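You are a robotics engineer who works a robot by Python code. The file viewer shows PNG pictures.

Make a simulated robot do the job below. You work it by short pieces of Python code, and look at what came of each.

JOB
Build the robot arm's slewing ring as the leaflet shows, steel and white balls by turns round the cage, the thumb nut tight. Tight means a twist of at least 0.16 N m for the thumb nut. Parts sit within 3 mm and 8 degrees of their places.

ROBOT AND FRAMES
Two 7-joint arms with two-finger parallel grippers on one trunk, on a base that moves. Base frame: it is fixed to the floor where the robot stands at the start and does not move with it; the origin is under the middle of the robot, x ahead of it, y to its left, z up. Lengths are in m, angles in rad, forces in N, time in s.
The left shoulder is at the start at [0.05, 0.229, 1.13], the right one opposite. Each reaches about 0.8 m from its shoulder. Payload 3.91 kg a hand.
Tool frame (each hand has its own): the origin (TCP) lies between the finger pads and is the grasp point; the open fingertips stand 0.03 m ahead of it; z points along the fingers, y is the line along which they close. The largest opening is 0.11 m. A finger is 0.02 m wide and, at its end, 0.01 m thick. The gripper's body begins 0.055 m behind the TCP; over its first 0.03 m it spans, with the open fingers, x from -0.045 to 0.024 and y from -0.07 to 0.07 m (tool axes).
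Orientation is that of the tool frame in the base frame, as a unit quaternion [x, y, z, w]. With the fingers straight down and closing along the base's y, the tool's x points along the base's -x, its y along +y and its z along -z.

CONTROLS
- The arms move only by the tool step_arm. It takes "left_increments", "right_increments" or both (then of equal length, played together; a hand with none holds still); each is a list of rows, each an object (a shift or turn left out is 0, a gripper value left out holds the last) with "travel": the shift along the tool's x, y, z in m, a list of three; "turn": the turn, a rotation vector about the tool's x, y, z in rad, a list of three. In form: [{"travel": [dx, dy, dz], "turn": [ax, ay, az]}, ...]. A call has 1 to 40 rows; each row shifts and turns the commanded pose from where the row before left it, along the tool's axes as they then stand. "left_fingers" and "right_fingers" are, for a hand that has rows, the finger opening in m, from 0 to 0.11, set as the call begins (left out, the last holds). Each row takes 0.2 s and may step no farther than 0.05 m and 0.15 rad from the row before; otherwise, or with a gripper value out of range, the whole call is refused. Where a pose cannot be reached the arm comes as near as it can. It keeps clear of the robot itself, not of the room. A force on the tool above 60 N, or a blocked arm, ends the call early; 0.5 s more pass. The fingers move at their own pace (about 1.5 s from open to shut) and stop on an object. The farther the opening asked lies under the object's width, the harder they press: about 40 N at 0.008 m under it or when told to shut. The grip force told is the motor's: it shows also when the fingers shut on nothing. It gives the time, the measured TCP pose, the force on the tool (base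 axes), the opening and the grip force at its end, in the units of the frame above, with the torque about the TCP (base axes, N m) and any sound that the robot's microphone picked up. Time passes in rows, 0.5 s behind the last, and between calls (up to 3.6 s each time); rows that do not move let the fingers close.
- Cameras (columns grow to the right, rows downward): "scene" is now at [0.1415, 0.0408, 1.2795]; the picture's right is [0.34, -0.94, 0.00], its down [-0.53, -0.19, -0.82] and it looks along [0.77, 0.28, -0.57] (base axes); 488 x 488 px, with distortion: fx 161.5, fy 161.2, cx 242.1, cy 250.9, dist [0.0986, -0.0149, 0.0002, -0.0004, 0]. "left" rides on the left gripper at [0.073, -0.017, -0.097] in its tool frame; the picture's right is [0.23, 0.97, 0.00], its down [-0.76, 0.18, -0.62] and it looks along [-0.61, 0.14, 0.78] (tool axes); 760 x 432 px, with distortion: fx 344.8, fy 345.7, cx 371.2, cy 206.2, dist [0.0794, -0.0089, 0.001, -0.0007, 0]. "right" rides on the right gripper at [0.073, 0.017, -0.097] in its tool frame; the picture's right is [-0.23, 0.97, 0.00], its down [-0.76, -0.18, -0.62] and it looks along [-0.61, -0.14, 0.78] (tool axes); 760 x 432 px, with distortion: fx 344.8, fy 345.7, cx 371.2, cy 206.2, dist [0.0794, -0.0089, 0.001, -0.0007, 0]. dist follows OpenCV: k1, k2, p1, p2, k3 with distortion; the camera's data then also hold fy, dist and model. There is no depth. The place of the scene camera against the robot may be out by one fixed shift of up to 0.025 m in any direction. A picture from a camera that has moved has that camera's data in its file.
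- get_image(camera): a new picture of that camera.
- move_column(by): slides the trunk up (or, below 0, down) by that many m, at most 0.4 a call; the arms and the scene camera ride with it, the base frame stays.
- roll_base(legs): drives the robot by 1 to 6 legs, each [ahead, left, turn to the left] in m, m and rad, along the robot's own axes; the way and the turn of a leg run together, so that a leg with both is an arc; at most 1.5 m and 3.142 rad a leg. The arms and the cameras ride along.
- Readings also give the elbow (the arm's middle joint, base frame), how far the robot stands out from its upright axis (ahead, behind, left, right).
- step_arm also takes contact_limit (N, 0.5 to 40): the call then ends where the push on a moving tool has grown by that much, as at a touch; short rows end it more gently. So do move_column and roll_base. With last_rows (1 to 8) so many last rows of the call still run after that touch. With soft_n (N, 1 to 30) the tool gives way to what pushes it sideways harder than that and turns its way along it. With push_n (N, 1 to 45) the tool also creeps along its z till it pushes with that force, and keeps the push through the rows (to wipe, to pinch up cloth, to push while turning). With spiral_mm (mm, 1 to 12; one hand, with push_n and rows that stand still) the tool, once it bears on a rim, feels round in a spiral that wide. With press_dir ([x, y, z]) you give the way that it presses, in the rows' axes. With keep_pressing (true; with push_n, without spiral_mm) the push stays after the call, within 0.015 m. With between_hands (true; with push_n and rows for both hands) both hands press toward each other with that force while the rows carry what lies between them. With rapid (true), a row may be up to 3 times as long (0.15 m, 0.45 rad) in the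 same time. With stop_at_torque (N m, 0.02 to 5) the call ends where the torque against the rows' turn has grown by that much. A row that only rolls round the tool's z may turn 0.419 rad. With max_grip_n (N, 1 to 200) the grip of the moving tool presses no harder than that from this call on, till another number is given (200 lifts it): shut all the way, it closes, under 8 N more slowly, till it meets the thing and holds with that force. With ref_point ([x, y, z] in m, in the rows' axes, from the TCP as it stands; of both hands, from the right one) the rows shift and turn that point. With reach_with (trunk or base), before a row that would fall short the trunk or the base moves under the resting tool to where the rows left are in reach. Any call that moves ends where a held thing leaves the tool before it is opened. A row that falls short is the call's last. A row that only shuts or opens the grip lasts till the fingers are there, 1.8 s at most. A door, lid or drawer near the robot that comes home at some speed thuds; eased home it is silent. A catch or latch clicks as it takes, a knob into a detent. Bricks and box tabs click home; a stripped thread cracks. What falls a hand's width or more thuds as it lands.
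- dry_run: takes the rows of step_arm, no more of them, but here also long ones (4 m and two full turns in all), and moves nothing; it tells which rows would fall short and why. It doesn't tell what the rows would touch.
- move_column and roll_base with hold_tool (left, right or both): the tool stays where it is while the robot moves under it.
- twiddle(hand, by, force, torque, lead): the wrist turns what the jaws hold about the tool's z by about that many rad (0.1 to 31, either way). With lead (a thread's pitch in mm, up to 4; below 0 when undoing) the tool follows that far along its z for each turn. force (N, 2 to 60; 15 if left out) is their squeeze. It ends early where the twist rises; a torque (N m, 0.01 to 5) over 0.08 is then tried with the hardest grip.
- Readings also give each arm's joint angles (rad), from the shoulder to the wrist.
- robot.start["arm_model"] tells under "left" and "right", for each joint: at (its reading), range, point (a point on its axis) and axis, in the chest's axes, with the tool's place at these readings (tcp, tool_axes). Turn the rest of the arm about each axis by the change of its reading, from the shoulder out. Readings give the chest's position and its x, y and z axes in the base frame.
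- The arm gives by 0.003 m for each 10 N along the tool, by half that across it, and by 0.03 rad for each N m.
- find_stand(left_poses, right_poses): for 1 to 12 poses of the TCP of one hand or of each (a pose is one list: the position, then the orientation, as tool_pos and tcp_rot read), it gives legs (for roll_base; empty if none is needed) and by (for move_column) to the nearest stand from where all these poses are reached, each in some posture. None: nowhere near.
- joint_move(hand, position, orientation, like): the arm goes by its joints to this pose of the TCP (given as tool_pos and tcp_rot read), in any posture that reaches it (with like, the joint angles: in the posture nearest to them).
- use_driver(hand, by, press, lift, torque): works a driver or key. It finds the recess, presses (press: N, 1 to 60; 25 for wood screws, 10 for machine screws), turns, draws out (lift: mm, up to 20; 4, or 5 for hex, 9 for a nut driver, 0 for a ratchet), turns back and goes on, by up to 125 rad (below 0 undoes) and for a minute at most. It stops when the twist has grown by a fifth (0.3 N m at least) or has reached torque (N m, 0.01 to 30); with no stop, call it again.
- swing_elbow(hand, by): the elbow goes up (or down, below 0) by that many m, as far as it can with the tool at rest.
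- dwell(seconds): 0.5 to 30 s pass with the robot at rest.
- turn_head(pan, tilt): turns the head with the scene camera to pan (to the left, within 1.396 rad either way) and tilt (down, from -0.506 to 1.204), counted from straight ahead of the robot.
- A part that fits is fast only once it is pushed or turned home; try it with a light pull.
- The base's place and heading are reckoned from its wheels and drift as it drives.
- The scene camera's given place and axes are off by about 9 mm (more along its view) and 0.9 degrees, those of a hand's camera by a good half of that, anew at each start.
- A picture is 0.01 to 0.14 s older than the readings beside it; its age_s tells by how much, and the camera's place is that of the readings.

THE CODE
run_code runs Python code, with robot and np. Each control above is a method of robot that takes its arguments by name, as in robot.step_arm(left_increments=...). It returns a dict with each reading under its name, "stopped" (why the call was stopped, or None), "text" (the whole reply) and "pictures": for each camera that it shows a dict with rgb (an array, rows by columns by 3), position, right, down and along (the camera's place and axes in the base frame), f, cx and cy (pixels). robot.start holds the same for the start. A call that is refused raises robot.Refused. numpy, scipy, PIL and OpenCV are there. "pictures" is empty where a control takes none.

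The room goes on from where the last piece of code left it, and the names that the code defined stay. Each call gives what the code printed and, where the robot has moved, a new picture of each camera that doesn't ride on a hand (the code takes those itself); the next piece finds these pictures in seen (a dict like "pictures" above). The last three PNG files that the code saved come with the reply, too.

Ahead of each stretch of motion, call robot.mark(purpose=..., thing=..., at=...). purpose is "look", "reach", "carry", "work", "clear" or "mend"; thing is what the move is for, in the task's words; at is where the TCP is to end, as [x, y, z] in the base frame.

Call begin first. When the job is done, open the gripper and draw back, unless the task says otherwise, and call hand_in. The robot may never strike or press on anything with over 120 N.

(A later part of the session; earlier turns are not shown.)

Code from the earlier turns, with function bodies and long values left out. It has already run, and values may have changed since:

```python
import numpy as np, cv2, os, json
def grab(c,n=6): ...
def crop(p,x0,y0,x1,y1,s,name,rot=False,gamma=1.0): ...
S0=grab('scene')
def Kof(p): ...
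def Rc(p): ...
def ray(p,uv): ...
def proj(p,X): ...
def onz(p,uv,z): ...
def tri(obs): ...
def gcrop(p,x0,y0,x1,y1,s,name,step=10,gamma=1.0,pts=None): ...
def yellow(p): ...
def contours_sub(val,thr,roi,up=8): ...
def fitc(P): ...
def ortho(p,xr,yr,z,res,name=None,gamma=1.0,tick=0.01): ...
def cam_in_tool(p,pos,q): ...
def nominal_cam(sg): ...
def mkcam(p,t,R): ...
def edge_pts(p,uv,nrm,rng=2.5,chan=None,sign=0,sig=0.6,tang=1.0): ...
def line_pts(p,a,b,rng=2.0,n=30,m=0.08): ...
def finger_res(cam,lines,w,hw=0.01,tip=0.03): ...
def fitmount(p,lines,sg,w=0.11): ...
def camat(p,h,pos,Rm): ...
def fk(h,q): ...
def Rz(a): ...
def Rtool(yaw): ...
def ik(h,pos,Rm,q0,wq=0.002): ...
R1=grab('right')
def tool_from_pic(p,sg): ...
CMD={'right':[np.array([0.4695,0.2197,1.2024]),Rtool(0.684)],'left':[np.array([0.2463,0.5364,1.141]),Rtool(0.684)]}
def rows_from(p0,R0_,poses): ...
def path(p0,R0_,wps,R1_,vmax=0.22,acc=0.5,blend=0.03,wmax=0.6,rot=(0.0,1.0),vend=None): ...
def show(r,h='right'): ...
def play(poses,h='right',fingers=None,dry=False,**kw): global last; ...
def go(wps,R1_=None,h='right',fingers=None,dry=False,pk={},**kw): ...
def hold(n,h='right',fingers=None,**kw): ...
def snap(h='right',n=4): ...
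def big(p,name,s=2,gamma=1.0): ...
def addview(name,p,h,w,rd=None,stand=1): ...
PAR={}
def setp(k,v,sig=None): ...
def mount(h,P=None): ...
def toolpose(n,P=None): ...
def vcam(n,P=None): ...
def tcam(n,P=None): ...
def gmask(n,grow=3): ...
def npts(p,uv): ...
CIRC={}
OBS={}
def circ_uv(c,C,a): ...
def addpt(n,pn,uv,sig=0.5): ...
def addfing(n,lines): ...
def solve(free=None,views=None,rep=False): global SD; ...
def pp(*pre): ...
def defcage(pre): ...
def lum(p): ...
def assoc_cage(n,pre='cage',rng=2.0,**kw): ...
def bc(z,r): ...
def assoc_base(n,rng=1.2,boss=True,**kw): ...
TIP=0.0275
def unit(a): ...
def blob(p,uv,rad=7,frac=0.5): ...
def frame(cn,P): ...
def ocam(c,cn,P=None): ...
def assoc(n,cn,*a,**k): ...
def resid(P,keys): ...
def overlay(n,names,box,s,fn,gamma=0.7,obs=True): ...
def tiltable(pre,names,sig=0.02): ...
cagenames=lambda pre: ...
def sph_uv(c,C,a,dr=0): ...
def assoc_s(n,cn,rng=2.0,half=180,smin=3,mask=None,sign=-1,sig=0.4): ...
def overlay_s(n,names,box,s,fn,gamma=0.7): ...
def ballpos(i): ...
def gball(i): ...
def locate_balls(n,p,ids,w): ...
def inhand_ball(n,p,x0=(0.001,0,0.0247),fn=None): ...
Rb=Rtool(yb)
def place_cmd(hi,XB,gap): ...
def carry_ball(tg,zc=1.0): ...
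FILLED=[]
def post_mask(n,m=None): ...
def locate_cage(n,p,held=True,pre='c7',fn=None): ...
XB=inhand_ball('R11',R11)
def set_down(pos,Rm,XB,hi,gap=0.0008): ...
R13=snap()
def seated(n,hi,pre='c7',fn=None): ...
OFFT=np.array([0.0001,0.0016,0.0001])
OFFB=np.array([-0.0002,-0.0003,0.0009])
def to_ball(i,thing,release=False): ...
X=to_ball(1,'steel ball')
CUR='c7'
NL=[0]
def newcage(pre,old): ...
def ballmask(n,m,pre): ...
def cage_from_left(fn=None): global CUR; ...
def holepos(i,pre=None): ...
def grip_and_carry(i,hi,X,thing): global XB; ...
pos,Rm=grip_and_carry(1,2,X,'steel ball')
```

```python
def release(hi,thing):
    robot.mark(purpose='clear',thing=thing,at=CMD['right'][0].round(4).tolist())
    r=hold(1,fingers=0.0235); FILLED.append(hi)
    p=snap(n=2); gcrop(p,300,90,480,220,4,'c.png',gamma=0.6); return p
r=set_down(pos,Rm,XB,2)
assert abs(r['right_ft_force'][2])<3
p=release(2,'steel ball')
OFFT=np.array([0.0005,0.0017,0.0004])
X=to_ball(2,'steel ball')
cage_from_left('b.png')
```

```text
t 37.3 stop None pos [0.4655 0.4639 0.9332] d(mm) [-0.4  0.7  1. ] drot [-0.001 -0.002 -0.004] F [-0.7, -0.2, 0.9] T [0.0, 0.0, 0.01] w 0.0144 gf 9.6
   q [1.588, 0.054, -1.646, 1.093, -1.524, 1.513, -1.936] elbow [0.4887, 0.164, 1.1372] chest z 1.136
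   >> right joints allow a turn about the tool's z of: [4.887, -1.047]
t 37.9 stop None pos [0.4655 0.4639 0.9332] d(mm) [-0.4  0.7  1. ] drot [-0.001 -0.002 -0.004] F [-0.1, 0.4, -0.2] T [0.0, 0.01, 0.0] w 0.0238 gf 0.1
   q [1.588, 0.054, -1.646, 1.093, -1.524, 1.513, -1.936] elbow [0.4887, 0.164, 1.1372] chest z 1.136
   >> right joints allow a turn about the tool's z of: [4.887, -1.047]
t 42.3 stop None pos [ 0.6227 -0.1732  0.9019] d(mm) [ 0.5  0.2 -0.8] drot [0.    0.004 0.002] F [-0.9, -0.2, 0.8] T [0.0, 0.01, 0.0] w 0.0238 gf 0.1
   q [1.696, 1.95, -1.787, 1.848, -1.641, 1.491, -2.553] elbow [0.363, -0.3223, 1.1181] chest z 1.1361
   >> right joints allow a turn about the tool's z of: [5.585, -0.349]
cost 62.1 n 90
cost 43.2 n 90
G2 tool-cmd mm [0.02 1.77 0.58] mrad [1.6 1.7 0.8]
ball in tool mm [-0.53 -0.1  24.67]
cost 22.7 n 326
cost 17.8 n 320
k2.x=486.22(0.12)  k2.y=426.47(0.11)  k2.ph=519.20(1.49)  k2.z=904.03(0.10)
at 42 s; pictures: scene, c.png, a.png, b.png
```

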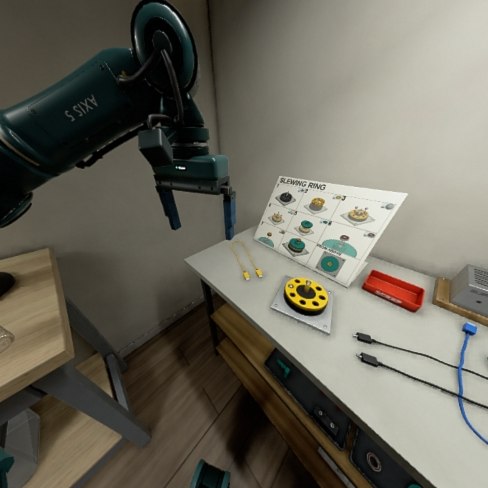

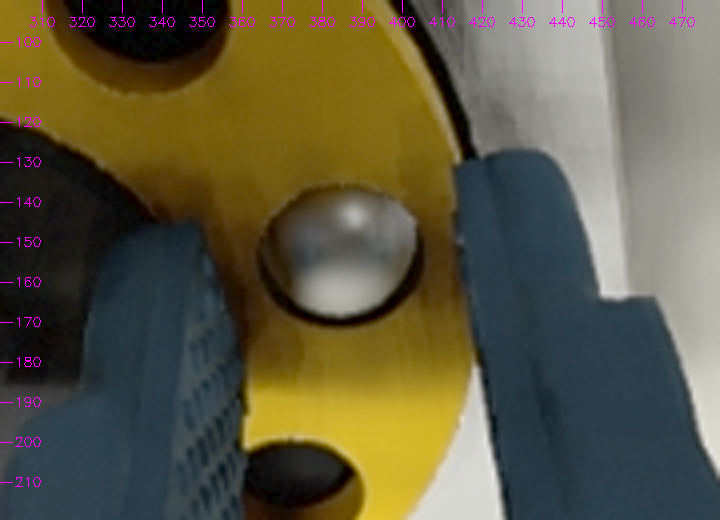

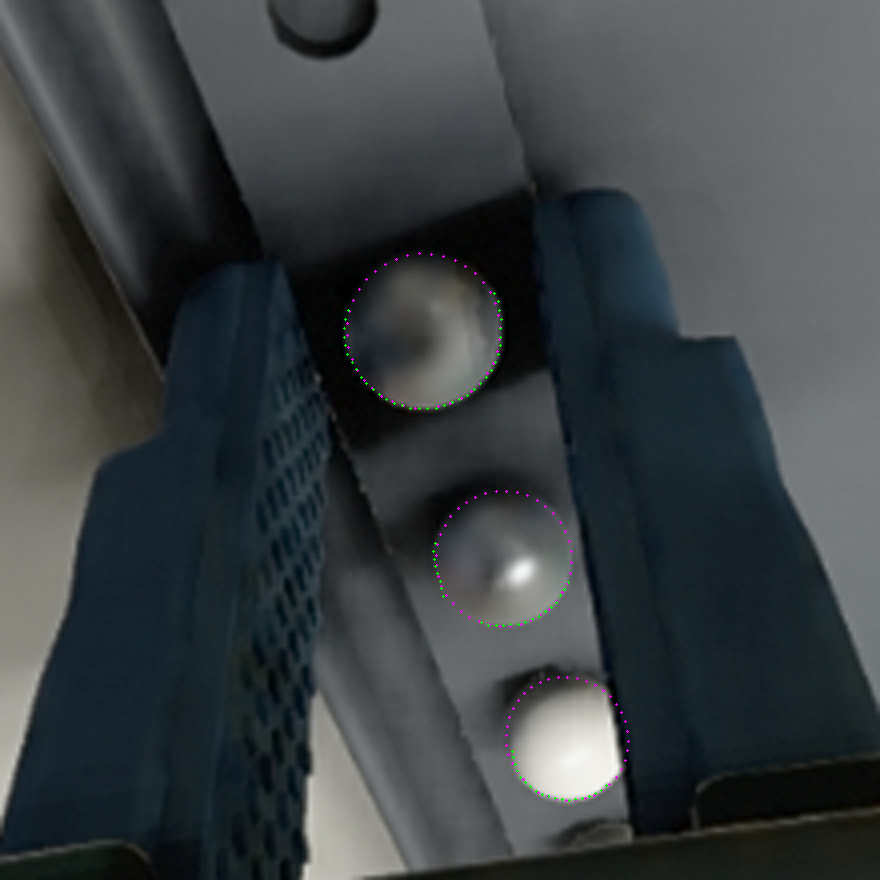

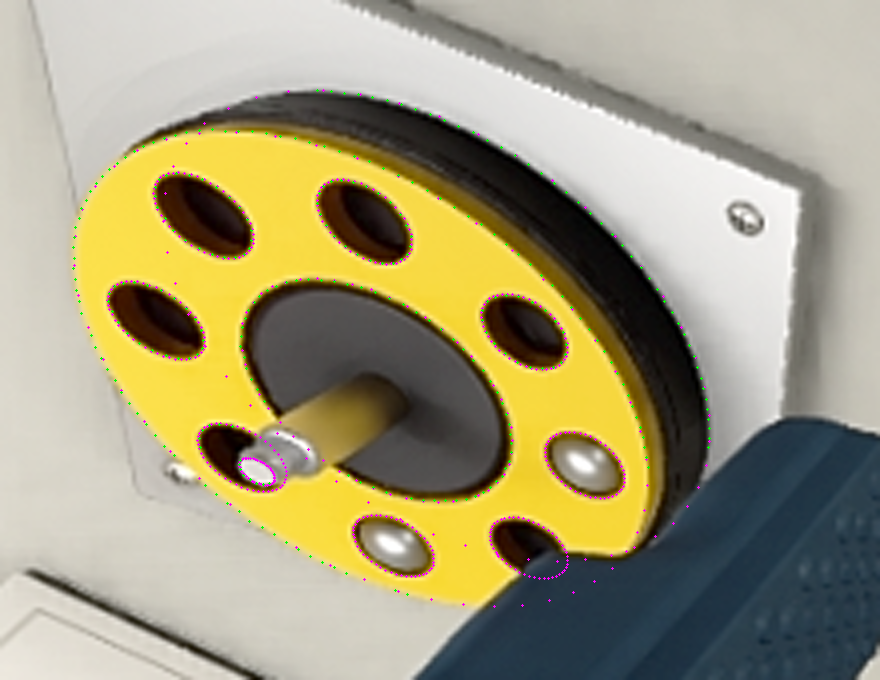

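```python
OFFB=np.array([-0.0002,-0.0002,0.0005])
def soft_end(poses):
    (pa,Ra),(pb,Rb_)=poses[-2],poses[-1]
    return poses[:-1]+[(pa+(pb-pa)*0.72,Rb_),(pb,Rb_)]
def ball_in(i,hi,X,thing,zc):
    global XB
    r=hold(1,fingers=0.0,max_grip_n=12)
    assert 0.0135<r['right_grip_width']<0.0165
    XB=inhand_ball(f'GH{i}',snap(),x0=(X[0],0,X[2]))
    assert abs(XB[0]-X[0])<0.0012 and abs(XB[1])<0.0007
    XB[1]=0
    tg=place_cmd(hi,XB,0.0013); p0=CMD['right'][0].copy()
    robot.mark(purpose='carry',thing=thing,at=(tg+OFFB).round(4).tolist())
    r=play(soft_end(path(p0,CMD['right'][1],[np.r_[p0[:2],0.975],np.r_[tg[:2],zc],tg],Rb,vmax=0.24,acc=0.35,blend=[0.055,0.04],rot=(0.1,0.85))))
    p=snap(); pos,Rm=locate_cage(f'P{i}',p,pre=CUR,fn='a.png')
    for k in [k for k in OBS if k[0]==f'P{i}']: OBS.pop(k)
    e=pos+Rm@XB-holepos(hi); gap=pos[2]-TIP-holepos(hi)[2]
    print('ball-hole mm',e*1000,'tip gap',gap*1000)
    ok=np.hypot(*e[:2])<0.0015 and gap<0.003 and np.linalg.norm(r['right_ft_force'])<3
    if ok: release(hi,thing)
    return ok,pos,Rm
ok,pos,Rm=ball_in(2,4,X,'steel ball',0.99); print(ok)
```

```text
t 43.3 stop None pos [ 0.6228 -0.1733  0.9018] d(mm) [ 0.6  0.1 -0.9] drot [0.    0.004 0.002] F [0.2, -0.1, -0.1] T [-0.02, 0.01, 0.03] w 0.0149 gf 9.3
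   q [1.696, 1.95, -1.787, 1.848, -1.641, 1.491, -2.553] elbow [0.363, -0.3223, 1.1181] chest z 1.1361
   >> right joints allow a turn about the tool's z of: [5.585, -0.349]
in hand mm [-0.53  0.02 24.67] n 30 rms 0.21
t 47.4 stop None pos [0.4495 0.4065 0.9331] d(mm) [-0.1  0.9  0.8] drot [ 0.002 -0.001  0.008] F [-0.1, 0.4, -0.6] T [-0.01, 0.0, 0.01] w 0.0149 gf 9.7
   q [1.607, 0.248, -1.665, 1.456, -1.527, 1.489, -1.775] elbow [0.5232, 0.115, 1.1454] chest z 1.1363
   >> right joints allow a turn about the tool's z of: [4.712, -1.222]
cost 118.8 n 96
cost 83.9 n 86
P2 tool-cmd mm [-0.    0.07  0.03] mrad [ 2.3 -1.9  3.3]
ball-hole mm [0.2422 0.3323 3.6533] tip gap 0.826447452070167
t 48.0 stop None pos [0.4495 0.4066 0.9331] d(mm) [-0.1  1.   0.8] drot [ 0.002 -0.001  0.008] F [0.6, -0.4, -1.1] T [-0.03, 0.01, 0.02] w 0.0239 gf 0.1
   q [1.607, 0.248, -1.665, 1.456, -1.529, 1.487, -1.775] elbow [0.5232, 0.115, 1.1454] chest z 1.1363
   >> right joints allow a turn about the tool's z of: [4.712, -1.222]
True
at 48 s; pictures: scene, a.png, c.png
```

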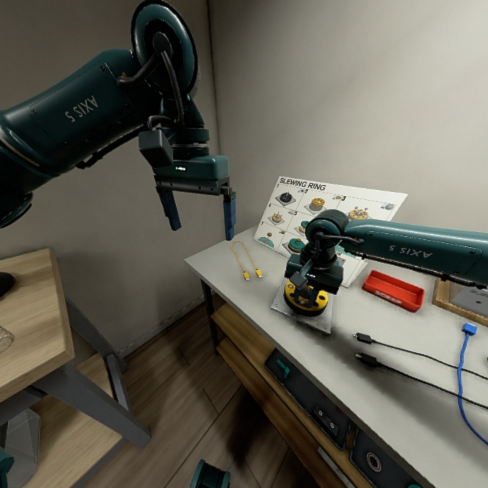

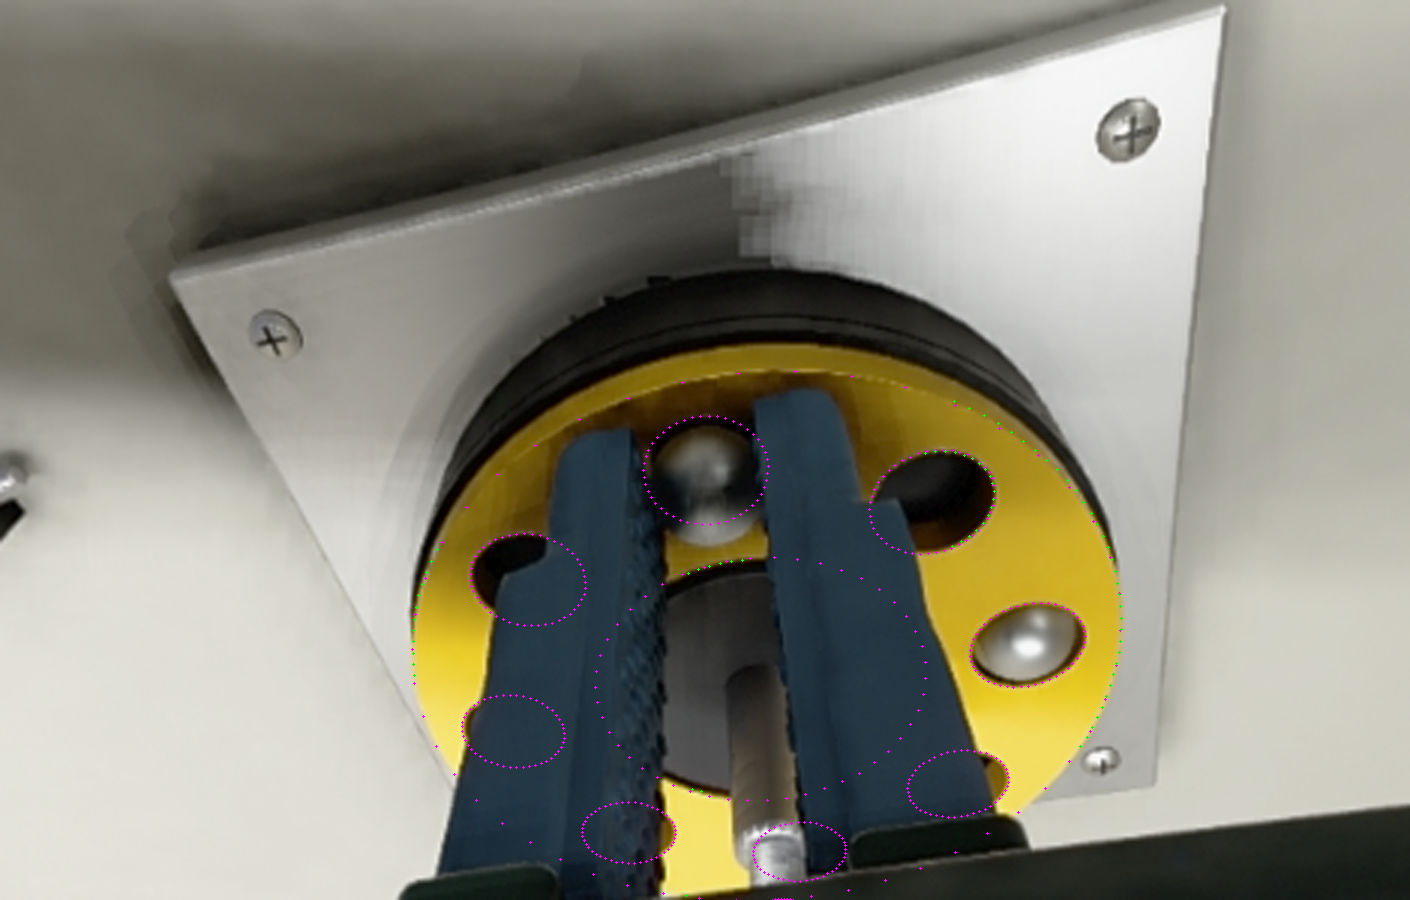

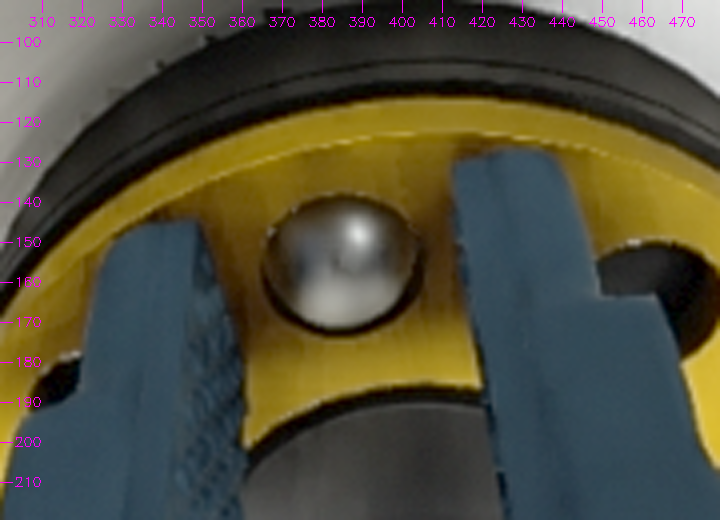

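```python
def to_ball(i,thing,zs=1.0):
    p0=CMD['right'][0].copy(); g=gball(i); gc=g-OFFT
    robot.mark(purpose='reach',thing=thing,at=g.round(4).tolist())
    r=play(path(p0,CMD['right'][1],[np.r_[p0[:2],zs],np.r_[gc[:2],0.975],gc],Rtool(0),vmax=0.24,acc=0.35,blend=[0.04,0.05],rot=(0.15,0.85)))
    n=f'G{i}'; p=snap(); pos,Rm=locate_balls(n,p,[j for j in (i,i+1,i+2) if j<8],p['rd']['right_grip_width'])
    X=Rm.T@(ballpos(i)-pos); print('ball in tool mm',(X*1000).round(2))
    overlay_s(n,[f'ball{j}' for j in (i,i+1,i+2) if j<8],(200,0,600,300),2,'d.png')
    return X
def goodgrasp(X): return abs(X[0])<0.002 and abs(X[1])<0.0015 and 0.0232<X[2]<0.0254
OFFT=np.array([0.0002,0.0017,0.0006]); OFFB=np.array([-0.0001,0.0,0.0002])
X=to_ball(3,'steel ball',0.99)
cage_from_left()
assert goodgrasp(X)
ok,pos,Rm=ball_in(3,6,X,'steel ball',0.985); print(ok)
```

```text
t 52.1 stop None pos [ 0.6545 -0.1699  0.9026] d(mm) [0.3 0.8 0.1] drot [-0.006  0.     0.004] F [0.2, 0.2, -0.7] T [0.01, -0.02, -0.02] w 0.0239 gf 0.1
   q [1.587, 1.85, -1.682, 1.724, -1.593, 1.478, -2.585] elbow [0.3909, -0.3084, 1.1225] chest z 1.1237
   >> right joints allow a turn about the tool's z of: [5.585, -0.349]
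cost 78.4 n 95
cost 47.6 n 99
G3 tool-cmd mm [0.56 1.78 0.37] mrad [-2.8 -1.7  2.4]
ball in tool mm [ 0.4  -0.01 24.27]
cost 22.3 n 299
cost 18.9 n 296
k3.x=486.25(0.12)  k3.y=426.46(0.11)  k3.ph=519.36(1.61)  k3.z=904.03(0.10)
t 53.3 stop None pos [ 0.6546 -0.1698  0.9029] d(mm) [0.4 0.9 0.4] drot [-0.006  0.     0.004] F [0.0, 0.3, -0.6] T [-0.04, -0.05, -0.02] w 0.0148 gf 9.5
   q [1.587, 1.85, -1.682, 1.724, -1.593, 1.478, -2.585] elbow [0.3909, -0.3084, 1.1225] chest z 1.1237
   >> right joints allow a turn about the tool's z of: [5.585, -0.349]
in hand mm [ 0.62  0.09 24.27] n 30 rms 0.13
t 57.5 stop None pos [0.5075 0.3919 0.9336] d(mm) [-0.2  1.5  1. ] drot [-0.002 -0.001 -0.   ] F [1.1, 0.3, -0.9] T [0.02, -0.02, 0.03] w 0.0148 gf 8.8
   q [1.543, 0.328, -1.55, 1.372, -1.599, 1.58, -1.929] elbow [0.5355, 0.0902, 1.1205] chest z 1.1301
   >> right joints allow a turn about the tool's z of: [4.887, -1.047]
cost 236.0 n 307
cost 218.7 n 298
P3 tool-cmd mm [-0.72  1.23  1.65] mrad [-1.7 -2.8 -2.5]
ball-hole mm [-0.5571  1.1882  5.9797] tip gap 2.749164247233815
t 58.5 stop None pos [0.5074 0.3919 0.9336] d(mm) [-0.3  1.5  1. ] drot [-0.002 -0.001 -0.   ] F [1.1, 0.0, -0.3] T [-0.01, -0.01, 0.01] w 0.0238 gf 0.1
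   q [1.543, 0.328, -1.55, 1.372, -1.599, 1.58, -1.929] elbow [0.5355, 0.0902, 1.1205] chest z 1.1301
   >> right joints allow a turn about the tool's z of: [4.887, -1.047]
True
at 59 s; pictures: scene, d.png, a.png, c.png
```

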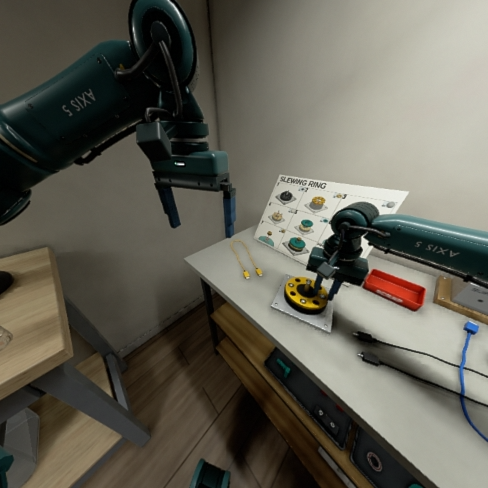

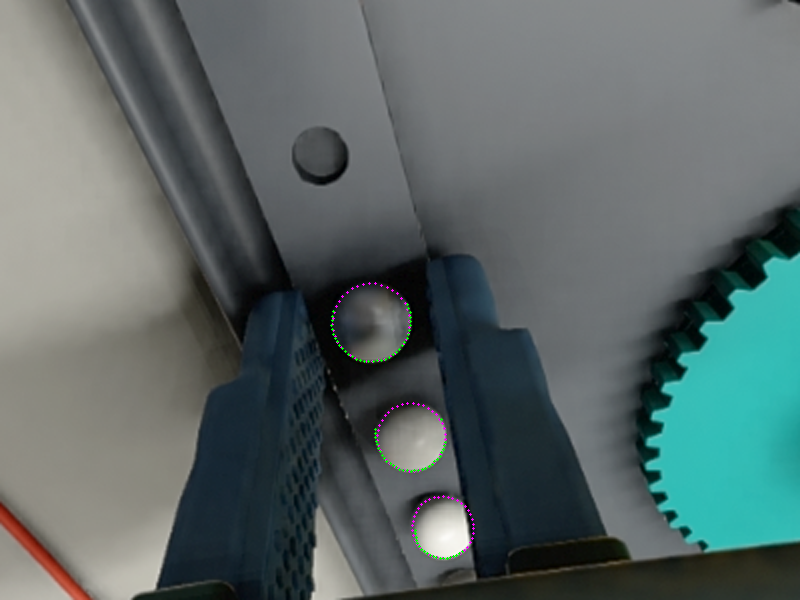

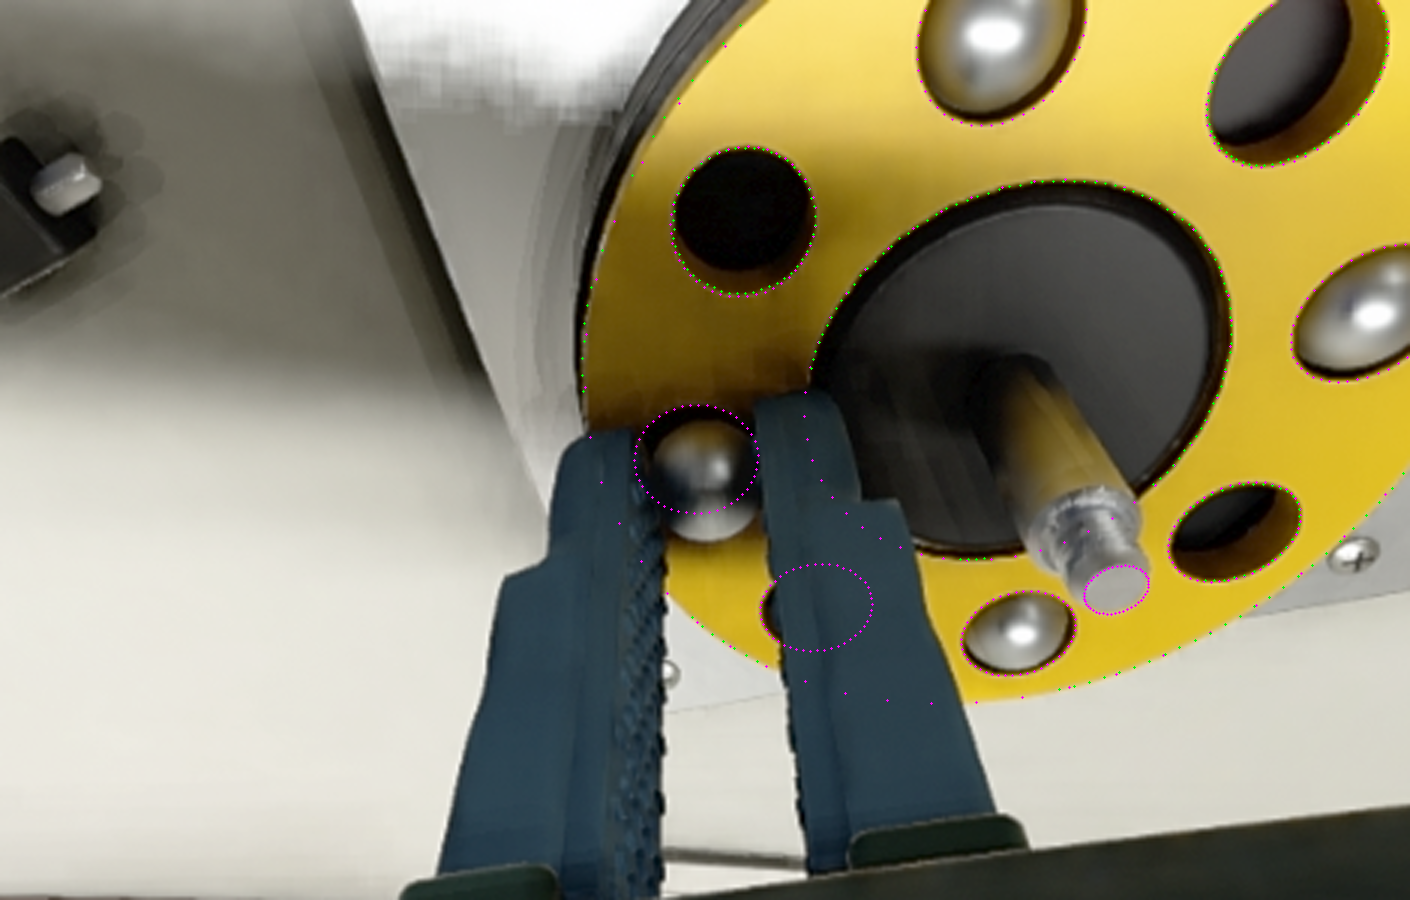

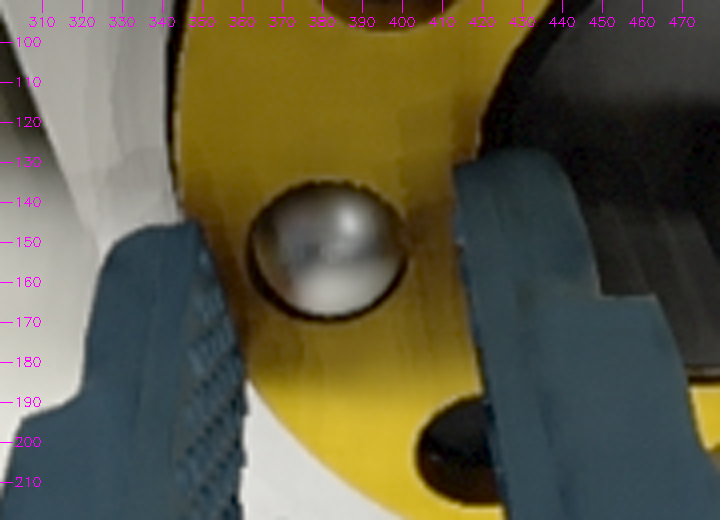

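```python
c=vcam('R1')
gcrop(R1,0,150,200,300,7,'a.png',gamma=0.8)
gcrop(S0,240,205,400,260,9,'b.png')
for z in (0.875,0.88,0.885):
    Pb=onz(c,[(145,202)],z)[0]
    zz=np.arange(0.9,1.0,0.001); k=np.argmin([np.linalg.norm(proj(c,[Pb[0],Pb[1],q])[0]-[116.5,233.5]) for q in zz]); print(Pb,zz[k],proj(c,[Pb[0],Pb[1],zz[k]]), onz(c,[(0,220)],zz[k]))
print(tri([(c,(116.5,233.5)),(S0,(301.5,224.7))]))
```

```text
[0.8578 0.0162 0.875 ] 0.9450000000000001 [[117.3995 233.953 ]] [[ 0.891  -0.1107  0.945 ]]
[0.8524 0.0182 0.88  ] 0.9500000000000001 [[117.0262 234.3826]] [[ 0.8841 -0.1065  0.95  ]]
[0.8471 0.0202 0.885 ] 0.9540000000000001 [[117.1    234.2976]] [[ 0.8786 -0.1031  0.954 ]]
(array([0.8264, 0.0242, 0.9731]), [4.4, 4.4])
at 59 s; pictures: a.png, b.png
```

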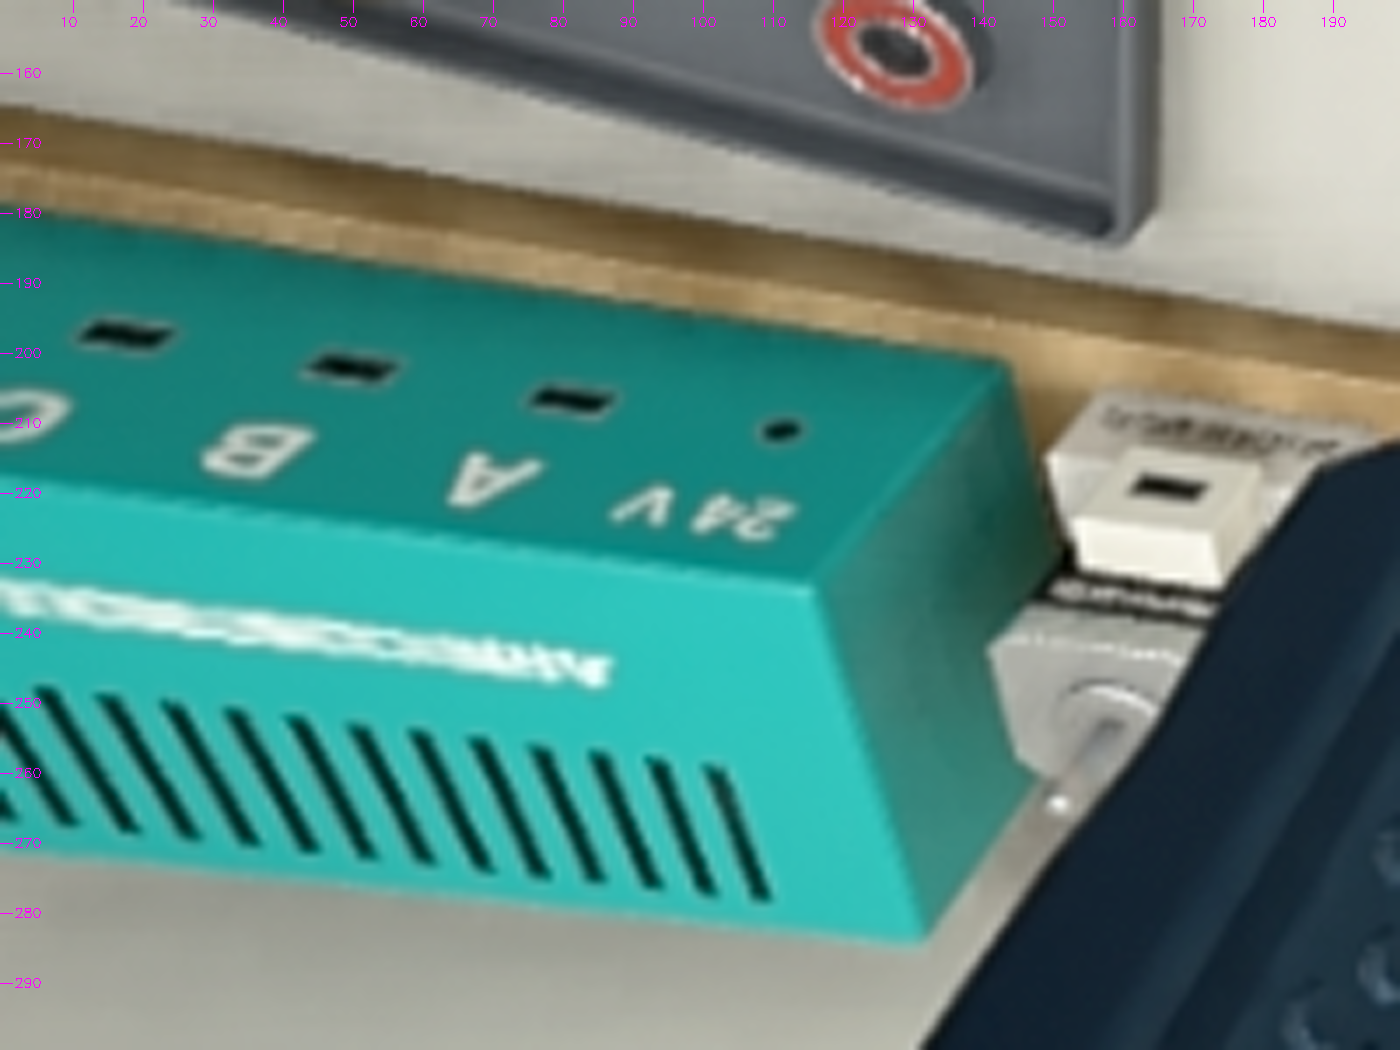

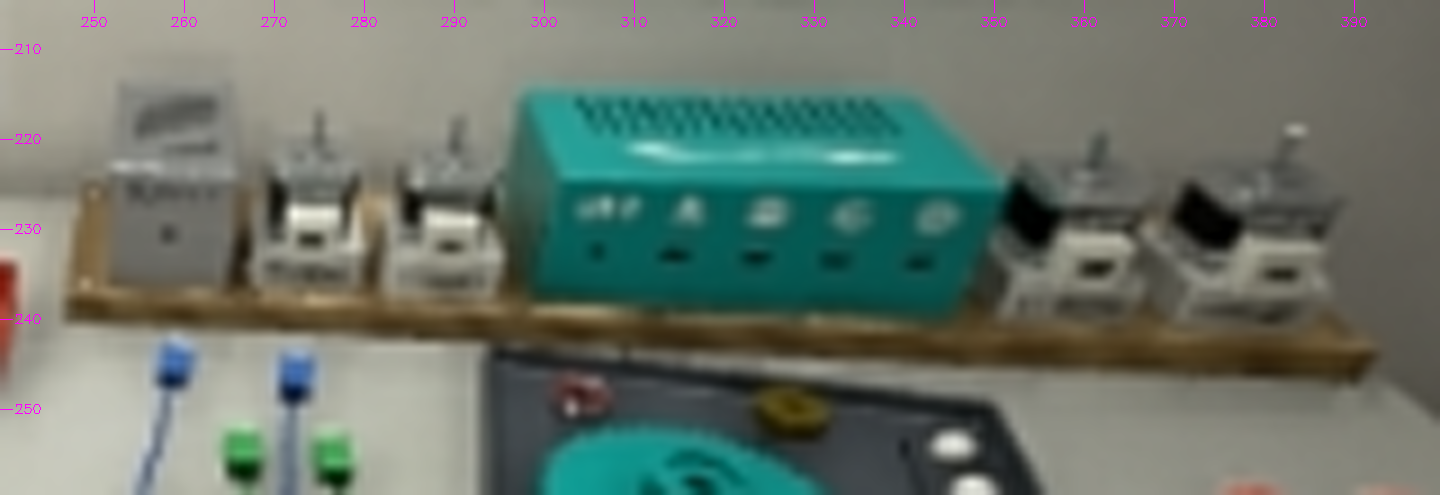

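```python
OFFT=np.array([0.0003,0.0017,0.0005]); OFFB=np.array([-0.0003,0.0002,0.0007])
X=to_ball(4,'white ball',0.985)
cage_from_left()
assert goodgrasp(X)
Rb=Rtool(np.radians(5))
ok,pos,Rm=ball_in(4,1,X,'white ball',1.0); print(ok)
```

```text
t 62.6 stop None pos [ 0.6867 -0.166   0.9015] d(mm) [ 0.8  2.  -1.1] drot [ 0.002 -0.002 -0.002] F [-0.8, -0.4, -0.4] T [-0.04, 0.02, 0.04] w 0.0238 gf 0.0
   q [1.358, 1.754, -1.504, 1.587, -1.532, 1.428, -2.627] elbow [0.4172, -0.295, 1.1348] chest z 1.1261
   >> right joints allow a turn about the tool's z of: [5.585, -0.349]
cost 75.4 n 80
cost 68.6 n 101
G4 tool-cmd mm [-0.31  2.8   0.28] mrad [ 1.7  0.2 -1.5]
ball in tool mm [-0.61 -1.14 24.28]
cost 20.6 n 280
cost 14.8 n 277
k4.x=486.12(0.13)  k4.y=426.43(0.11)  k4.ph=517.95(1.75)  k4.z=904.03(0.10)
t 63.5 stop None pos [ 0.6868 -0.1677  0.9028] d(mm) [0.9 0.3 0.2] drot [ 0.    -0.002 -0.002] F [0.5, -0.7, -0.3] T [0.01, -0.01, -0.03] w 0.0148 gf 9.3
   q [1.358, 1.756, -1.504, 1.587, -1.532, 1.428, -2.627] elbow [0.4172, -0.295, 1.1348] chest z 1.1261
   >> right joints allow a turn about the tool's z of: [5.585, -0.349]
in hand mm [-0.91 -0.02 24.28] n 30 rms 0.23
t 68.1 stop None pos [0.4972 0.468  0.933 ] d(mm) [0.6 1.5 0.9] drot [ 0.002  0.    -0.001] F [0.2, -0.4, 0.2] T [0.0, 0.02, -0.03] w 0.0148 gf 9.2
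   q [1.494, 0.045, -1.438, 0.979, -1.707, 1.632, -1.618] elbow [0.4885, 0.1662, 1.1057] chest z 1.1288
   >> right joints allow a turn about the tool's z of: [4.712, -1.396]
cost 211.1 n 283
cost 193.7 n 275
P4 tool-cmd mm [-0.63 -0.    1.6 ] mrad [ 0.1  1.4 -2.6]
ball-hole mm [-0.366  -0.202   5.4246] tip gap 2.201965732208877
t 68.7 stop None pos [0.4972 0.468  0.9329] d(mm) [0.6 1.5 0.8] drot [ 0.002  0.    -0.001] F [0.5, 0.2, 0.2] T [0.03, 0.05, -0.03] w 0.0236 gf 0.0
   q [1.494, 0.047, -1.438, 0.981, -1.707, 1.632, -1.618] elbow [0.4885, 0.1662, 1.1057] chest z 1.1288
   >> right joints allow a turn about the tool's z of: [4.712, -1.396]
True
at 69 s; pictures: scene, d.png, a.png, c.png
```

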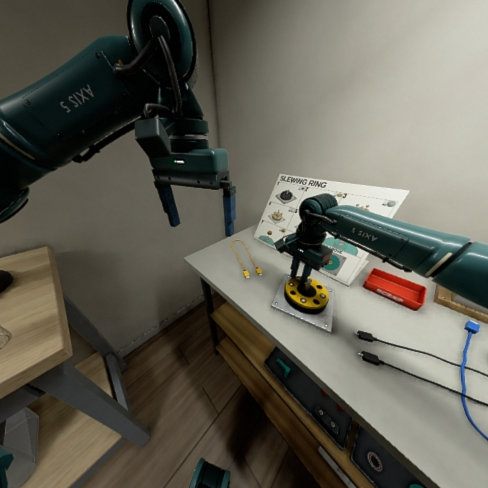

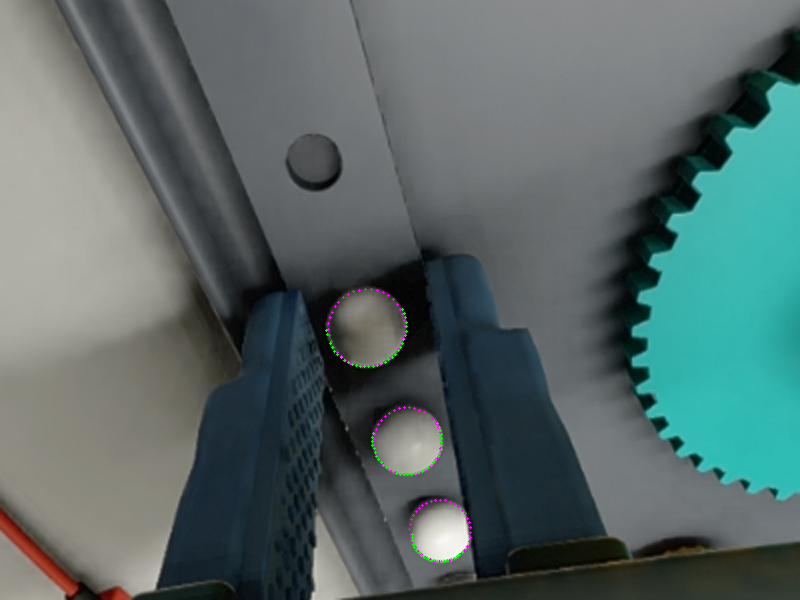

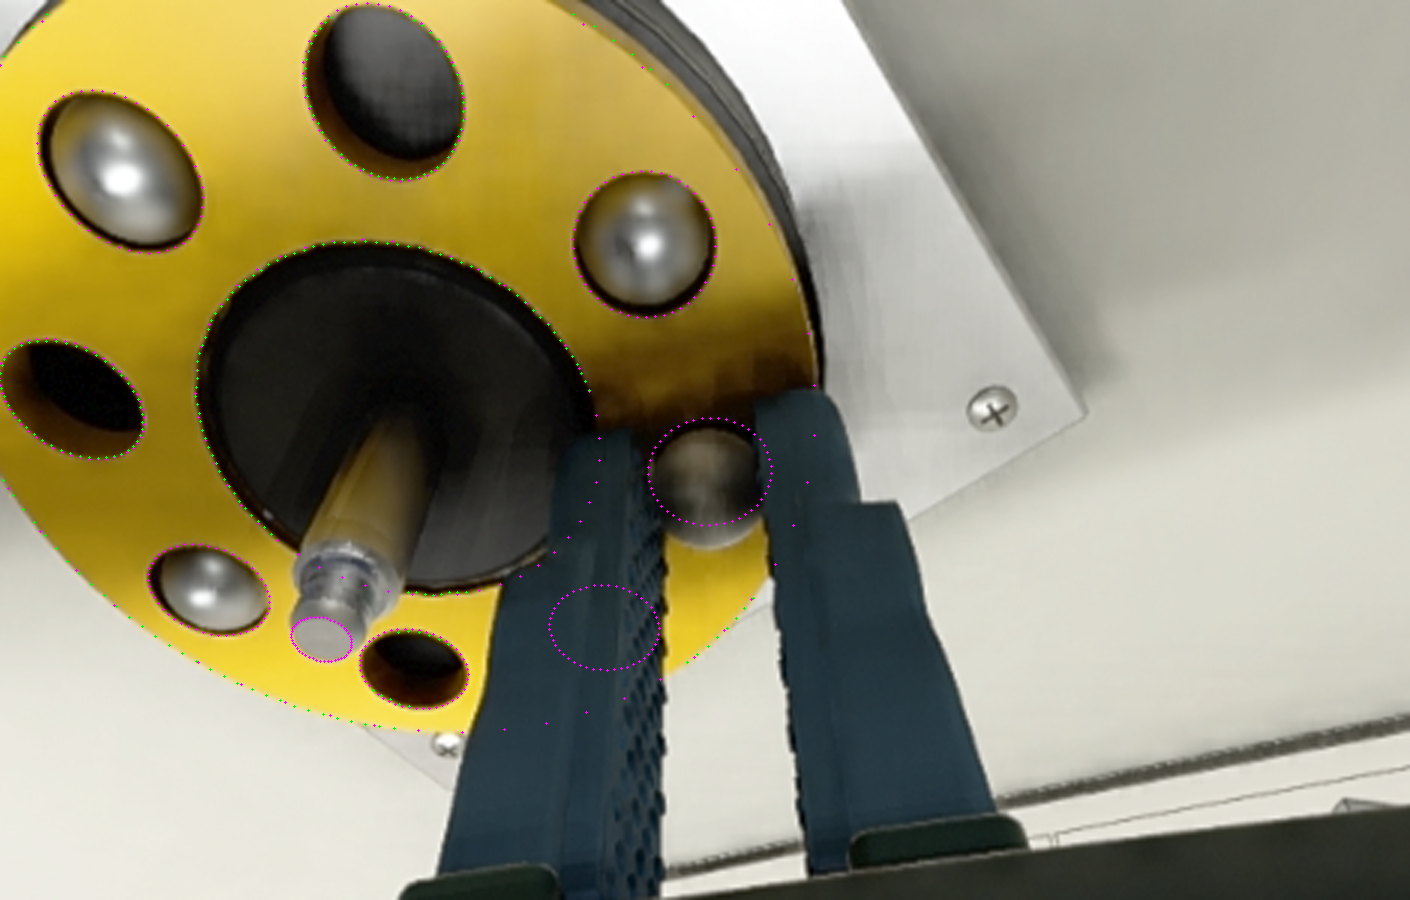

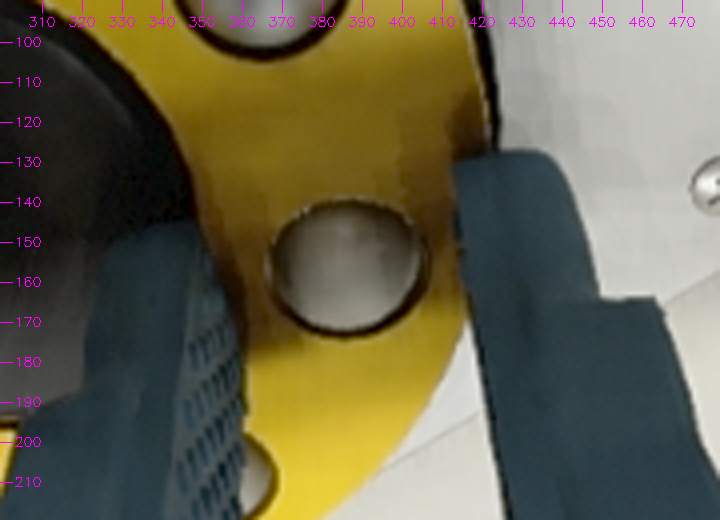

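```python
OFFT=np.array([0.0001,0.0021,0.0004]); OFFB=np.array([-0.0004,0.0002,0.001])
X=to_ball(5,'white ball',1.0)
cage_from_left('b.png')
assert goodgrasp(X)
Rb=Rtool(np.radians(54))
ok,pos,Rm=ball_in(5,3,X,'white ball',1.0); print(ok)
```

```text
t 73.2 stop None pos [ 0.7178 -0.1632  0.9018] d(mm) [-0.   2.5 -0.9] drot [ 0.002 -0.     0.002] F [-0.3, 0.4, -0.8] T [-0.01, -0.01, 0.0] w 0.0236 gf 0.0
   q [1.225, 1.663, -1.361, 1.435, -1.518, 1.44, -2.686] elbow [0.4439, -0.278, 1.1296] chest z 1.1239
   >> right joints allow a turn about the tool's z of: [5.585, -0.175]
cost 81.1 n 93
cost 51.2 n 92
G5 tool-cmd mm [-0.93  2.01  0.54] mrad [ 4.5 -2.4  0.5]
ball in tool mm [-0.97 -0.02 24.64]
cost 22.2 n 279
cost 16.0 n 277
k5.x=486.13(0.13)  k5.y=426.37(0.11)  k5.ph=517.62(1.74)  k5.z=904.03(0.10)
t 74.1 stop None pos [ 0.7183 -0.1631  0.9018] d(mm) [ 0.5  2.6 -0.9] drot [ 0.002 -0.002  0.002] F [0.2, 0.2, 0.2] T [0.02, 0.01, -0.04] w 0.0145 gf 9.0
   q [1.225, 1.662, -1.36, 1.433, -1.518, 1.44, -2.688] elbow [0.4439, -0.278, 1.1296] chest z 1.1239
   >> right joints allow a turn about the tool's z of: [5.585, -0.175]
in hand mm [-0.56  0.08 24.64] n 30 rms 0.25
t 78.6 stop None pos [0.4454 0.4377 0.9332] d(mm) [-0.4  0.9  1.4] drot [ 0.     0.    -0.003] F [-0.2, 0.1, 0.2] T [0.02, 0.04, -0.02] w 0.0145 gf 8.0
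   q [1.501, 0.138, -1.492, 1.293, -1.656, 1.62, -2.246] elbow [0.5046, 0.1436, 1.1115] chest z 1.1303
   >> right joints allow a turn about the tool's z of: [5.411, -0.698]
cost 209.2 n 208
cost 187.4 n 200
P5 tool-cmd mm [0.07 0.19 1.12] mrad [-1.4 -0.9 -3.3]
ball-hole mm [ 0.4892 -0.0423  4.2745] tip gap 1.4168098407216778
t 79.2 stop None pos [0.4453 0.4374 0.9339] d(mm) [-0.5  0.6  2.1] drot [ 0.     0.    -0.003] F [0.0, 0.0, -0.1] T [-0.02, 0.0, -0.03] w 0.0238 gf 0.1
   q [1.503, 0.138, -1.492, 1.295, -1.655, 1.621, -2.246] elbow [0.5046, 0.1436, 1.1115] chest z 1.1303
   >> right joints allow a turn about the tool's z of: [5.411, -0.698]
True
at 79 s; pictures: scene, b.png, a.png, c.png
```

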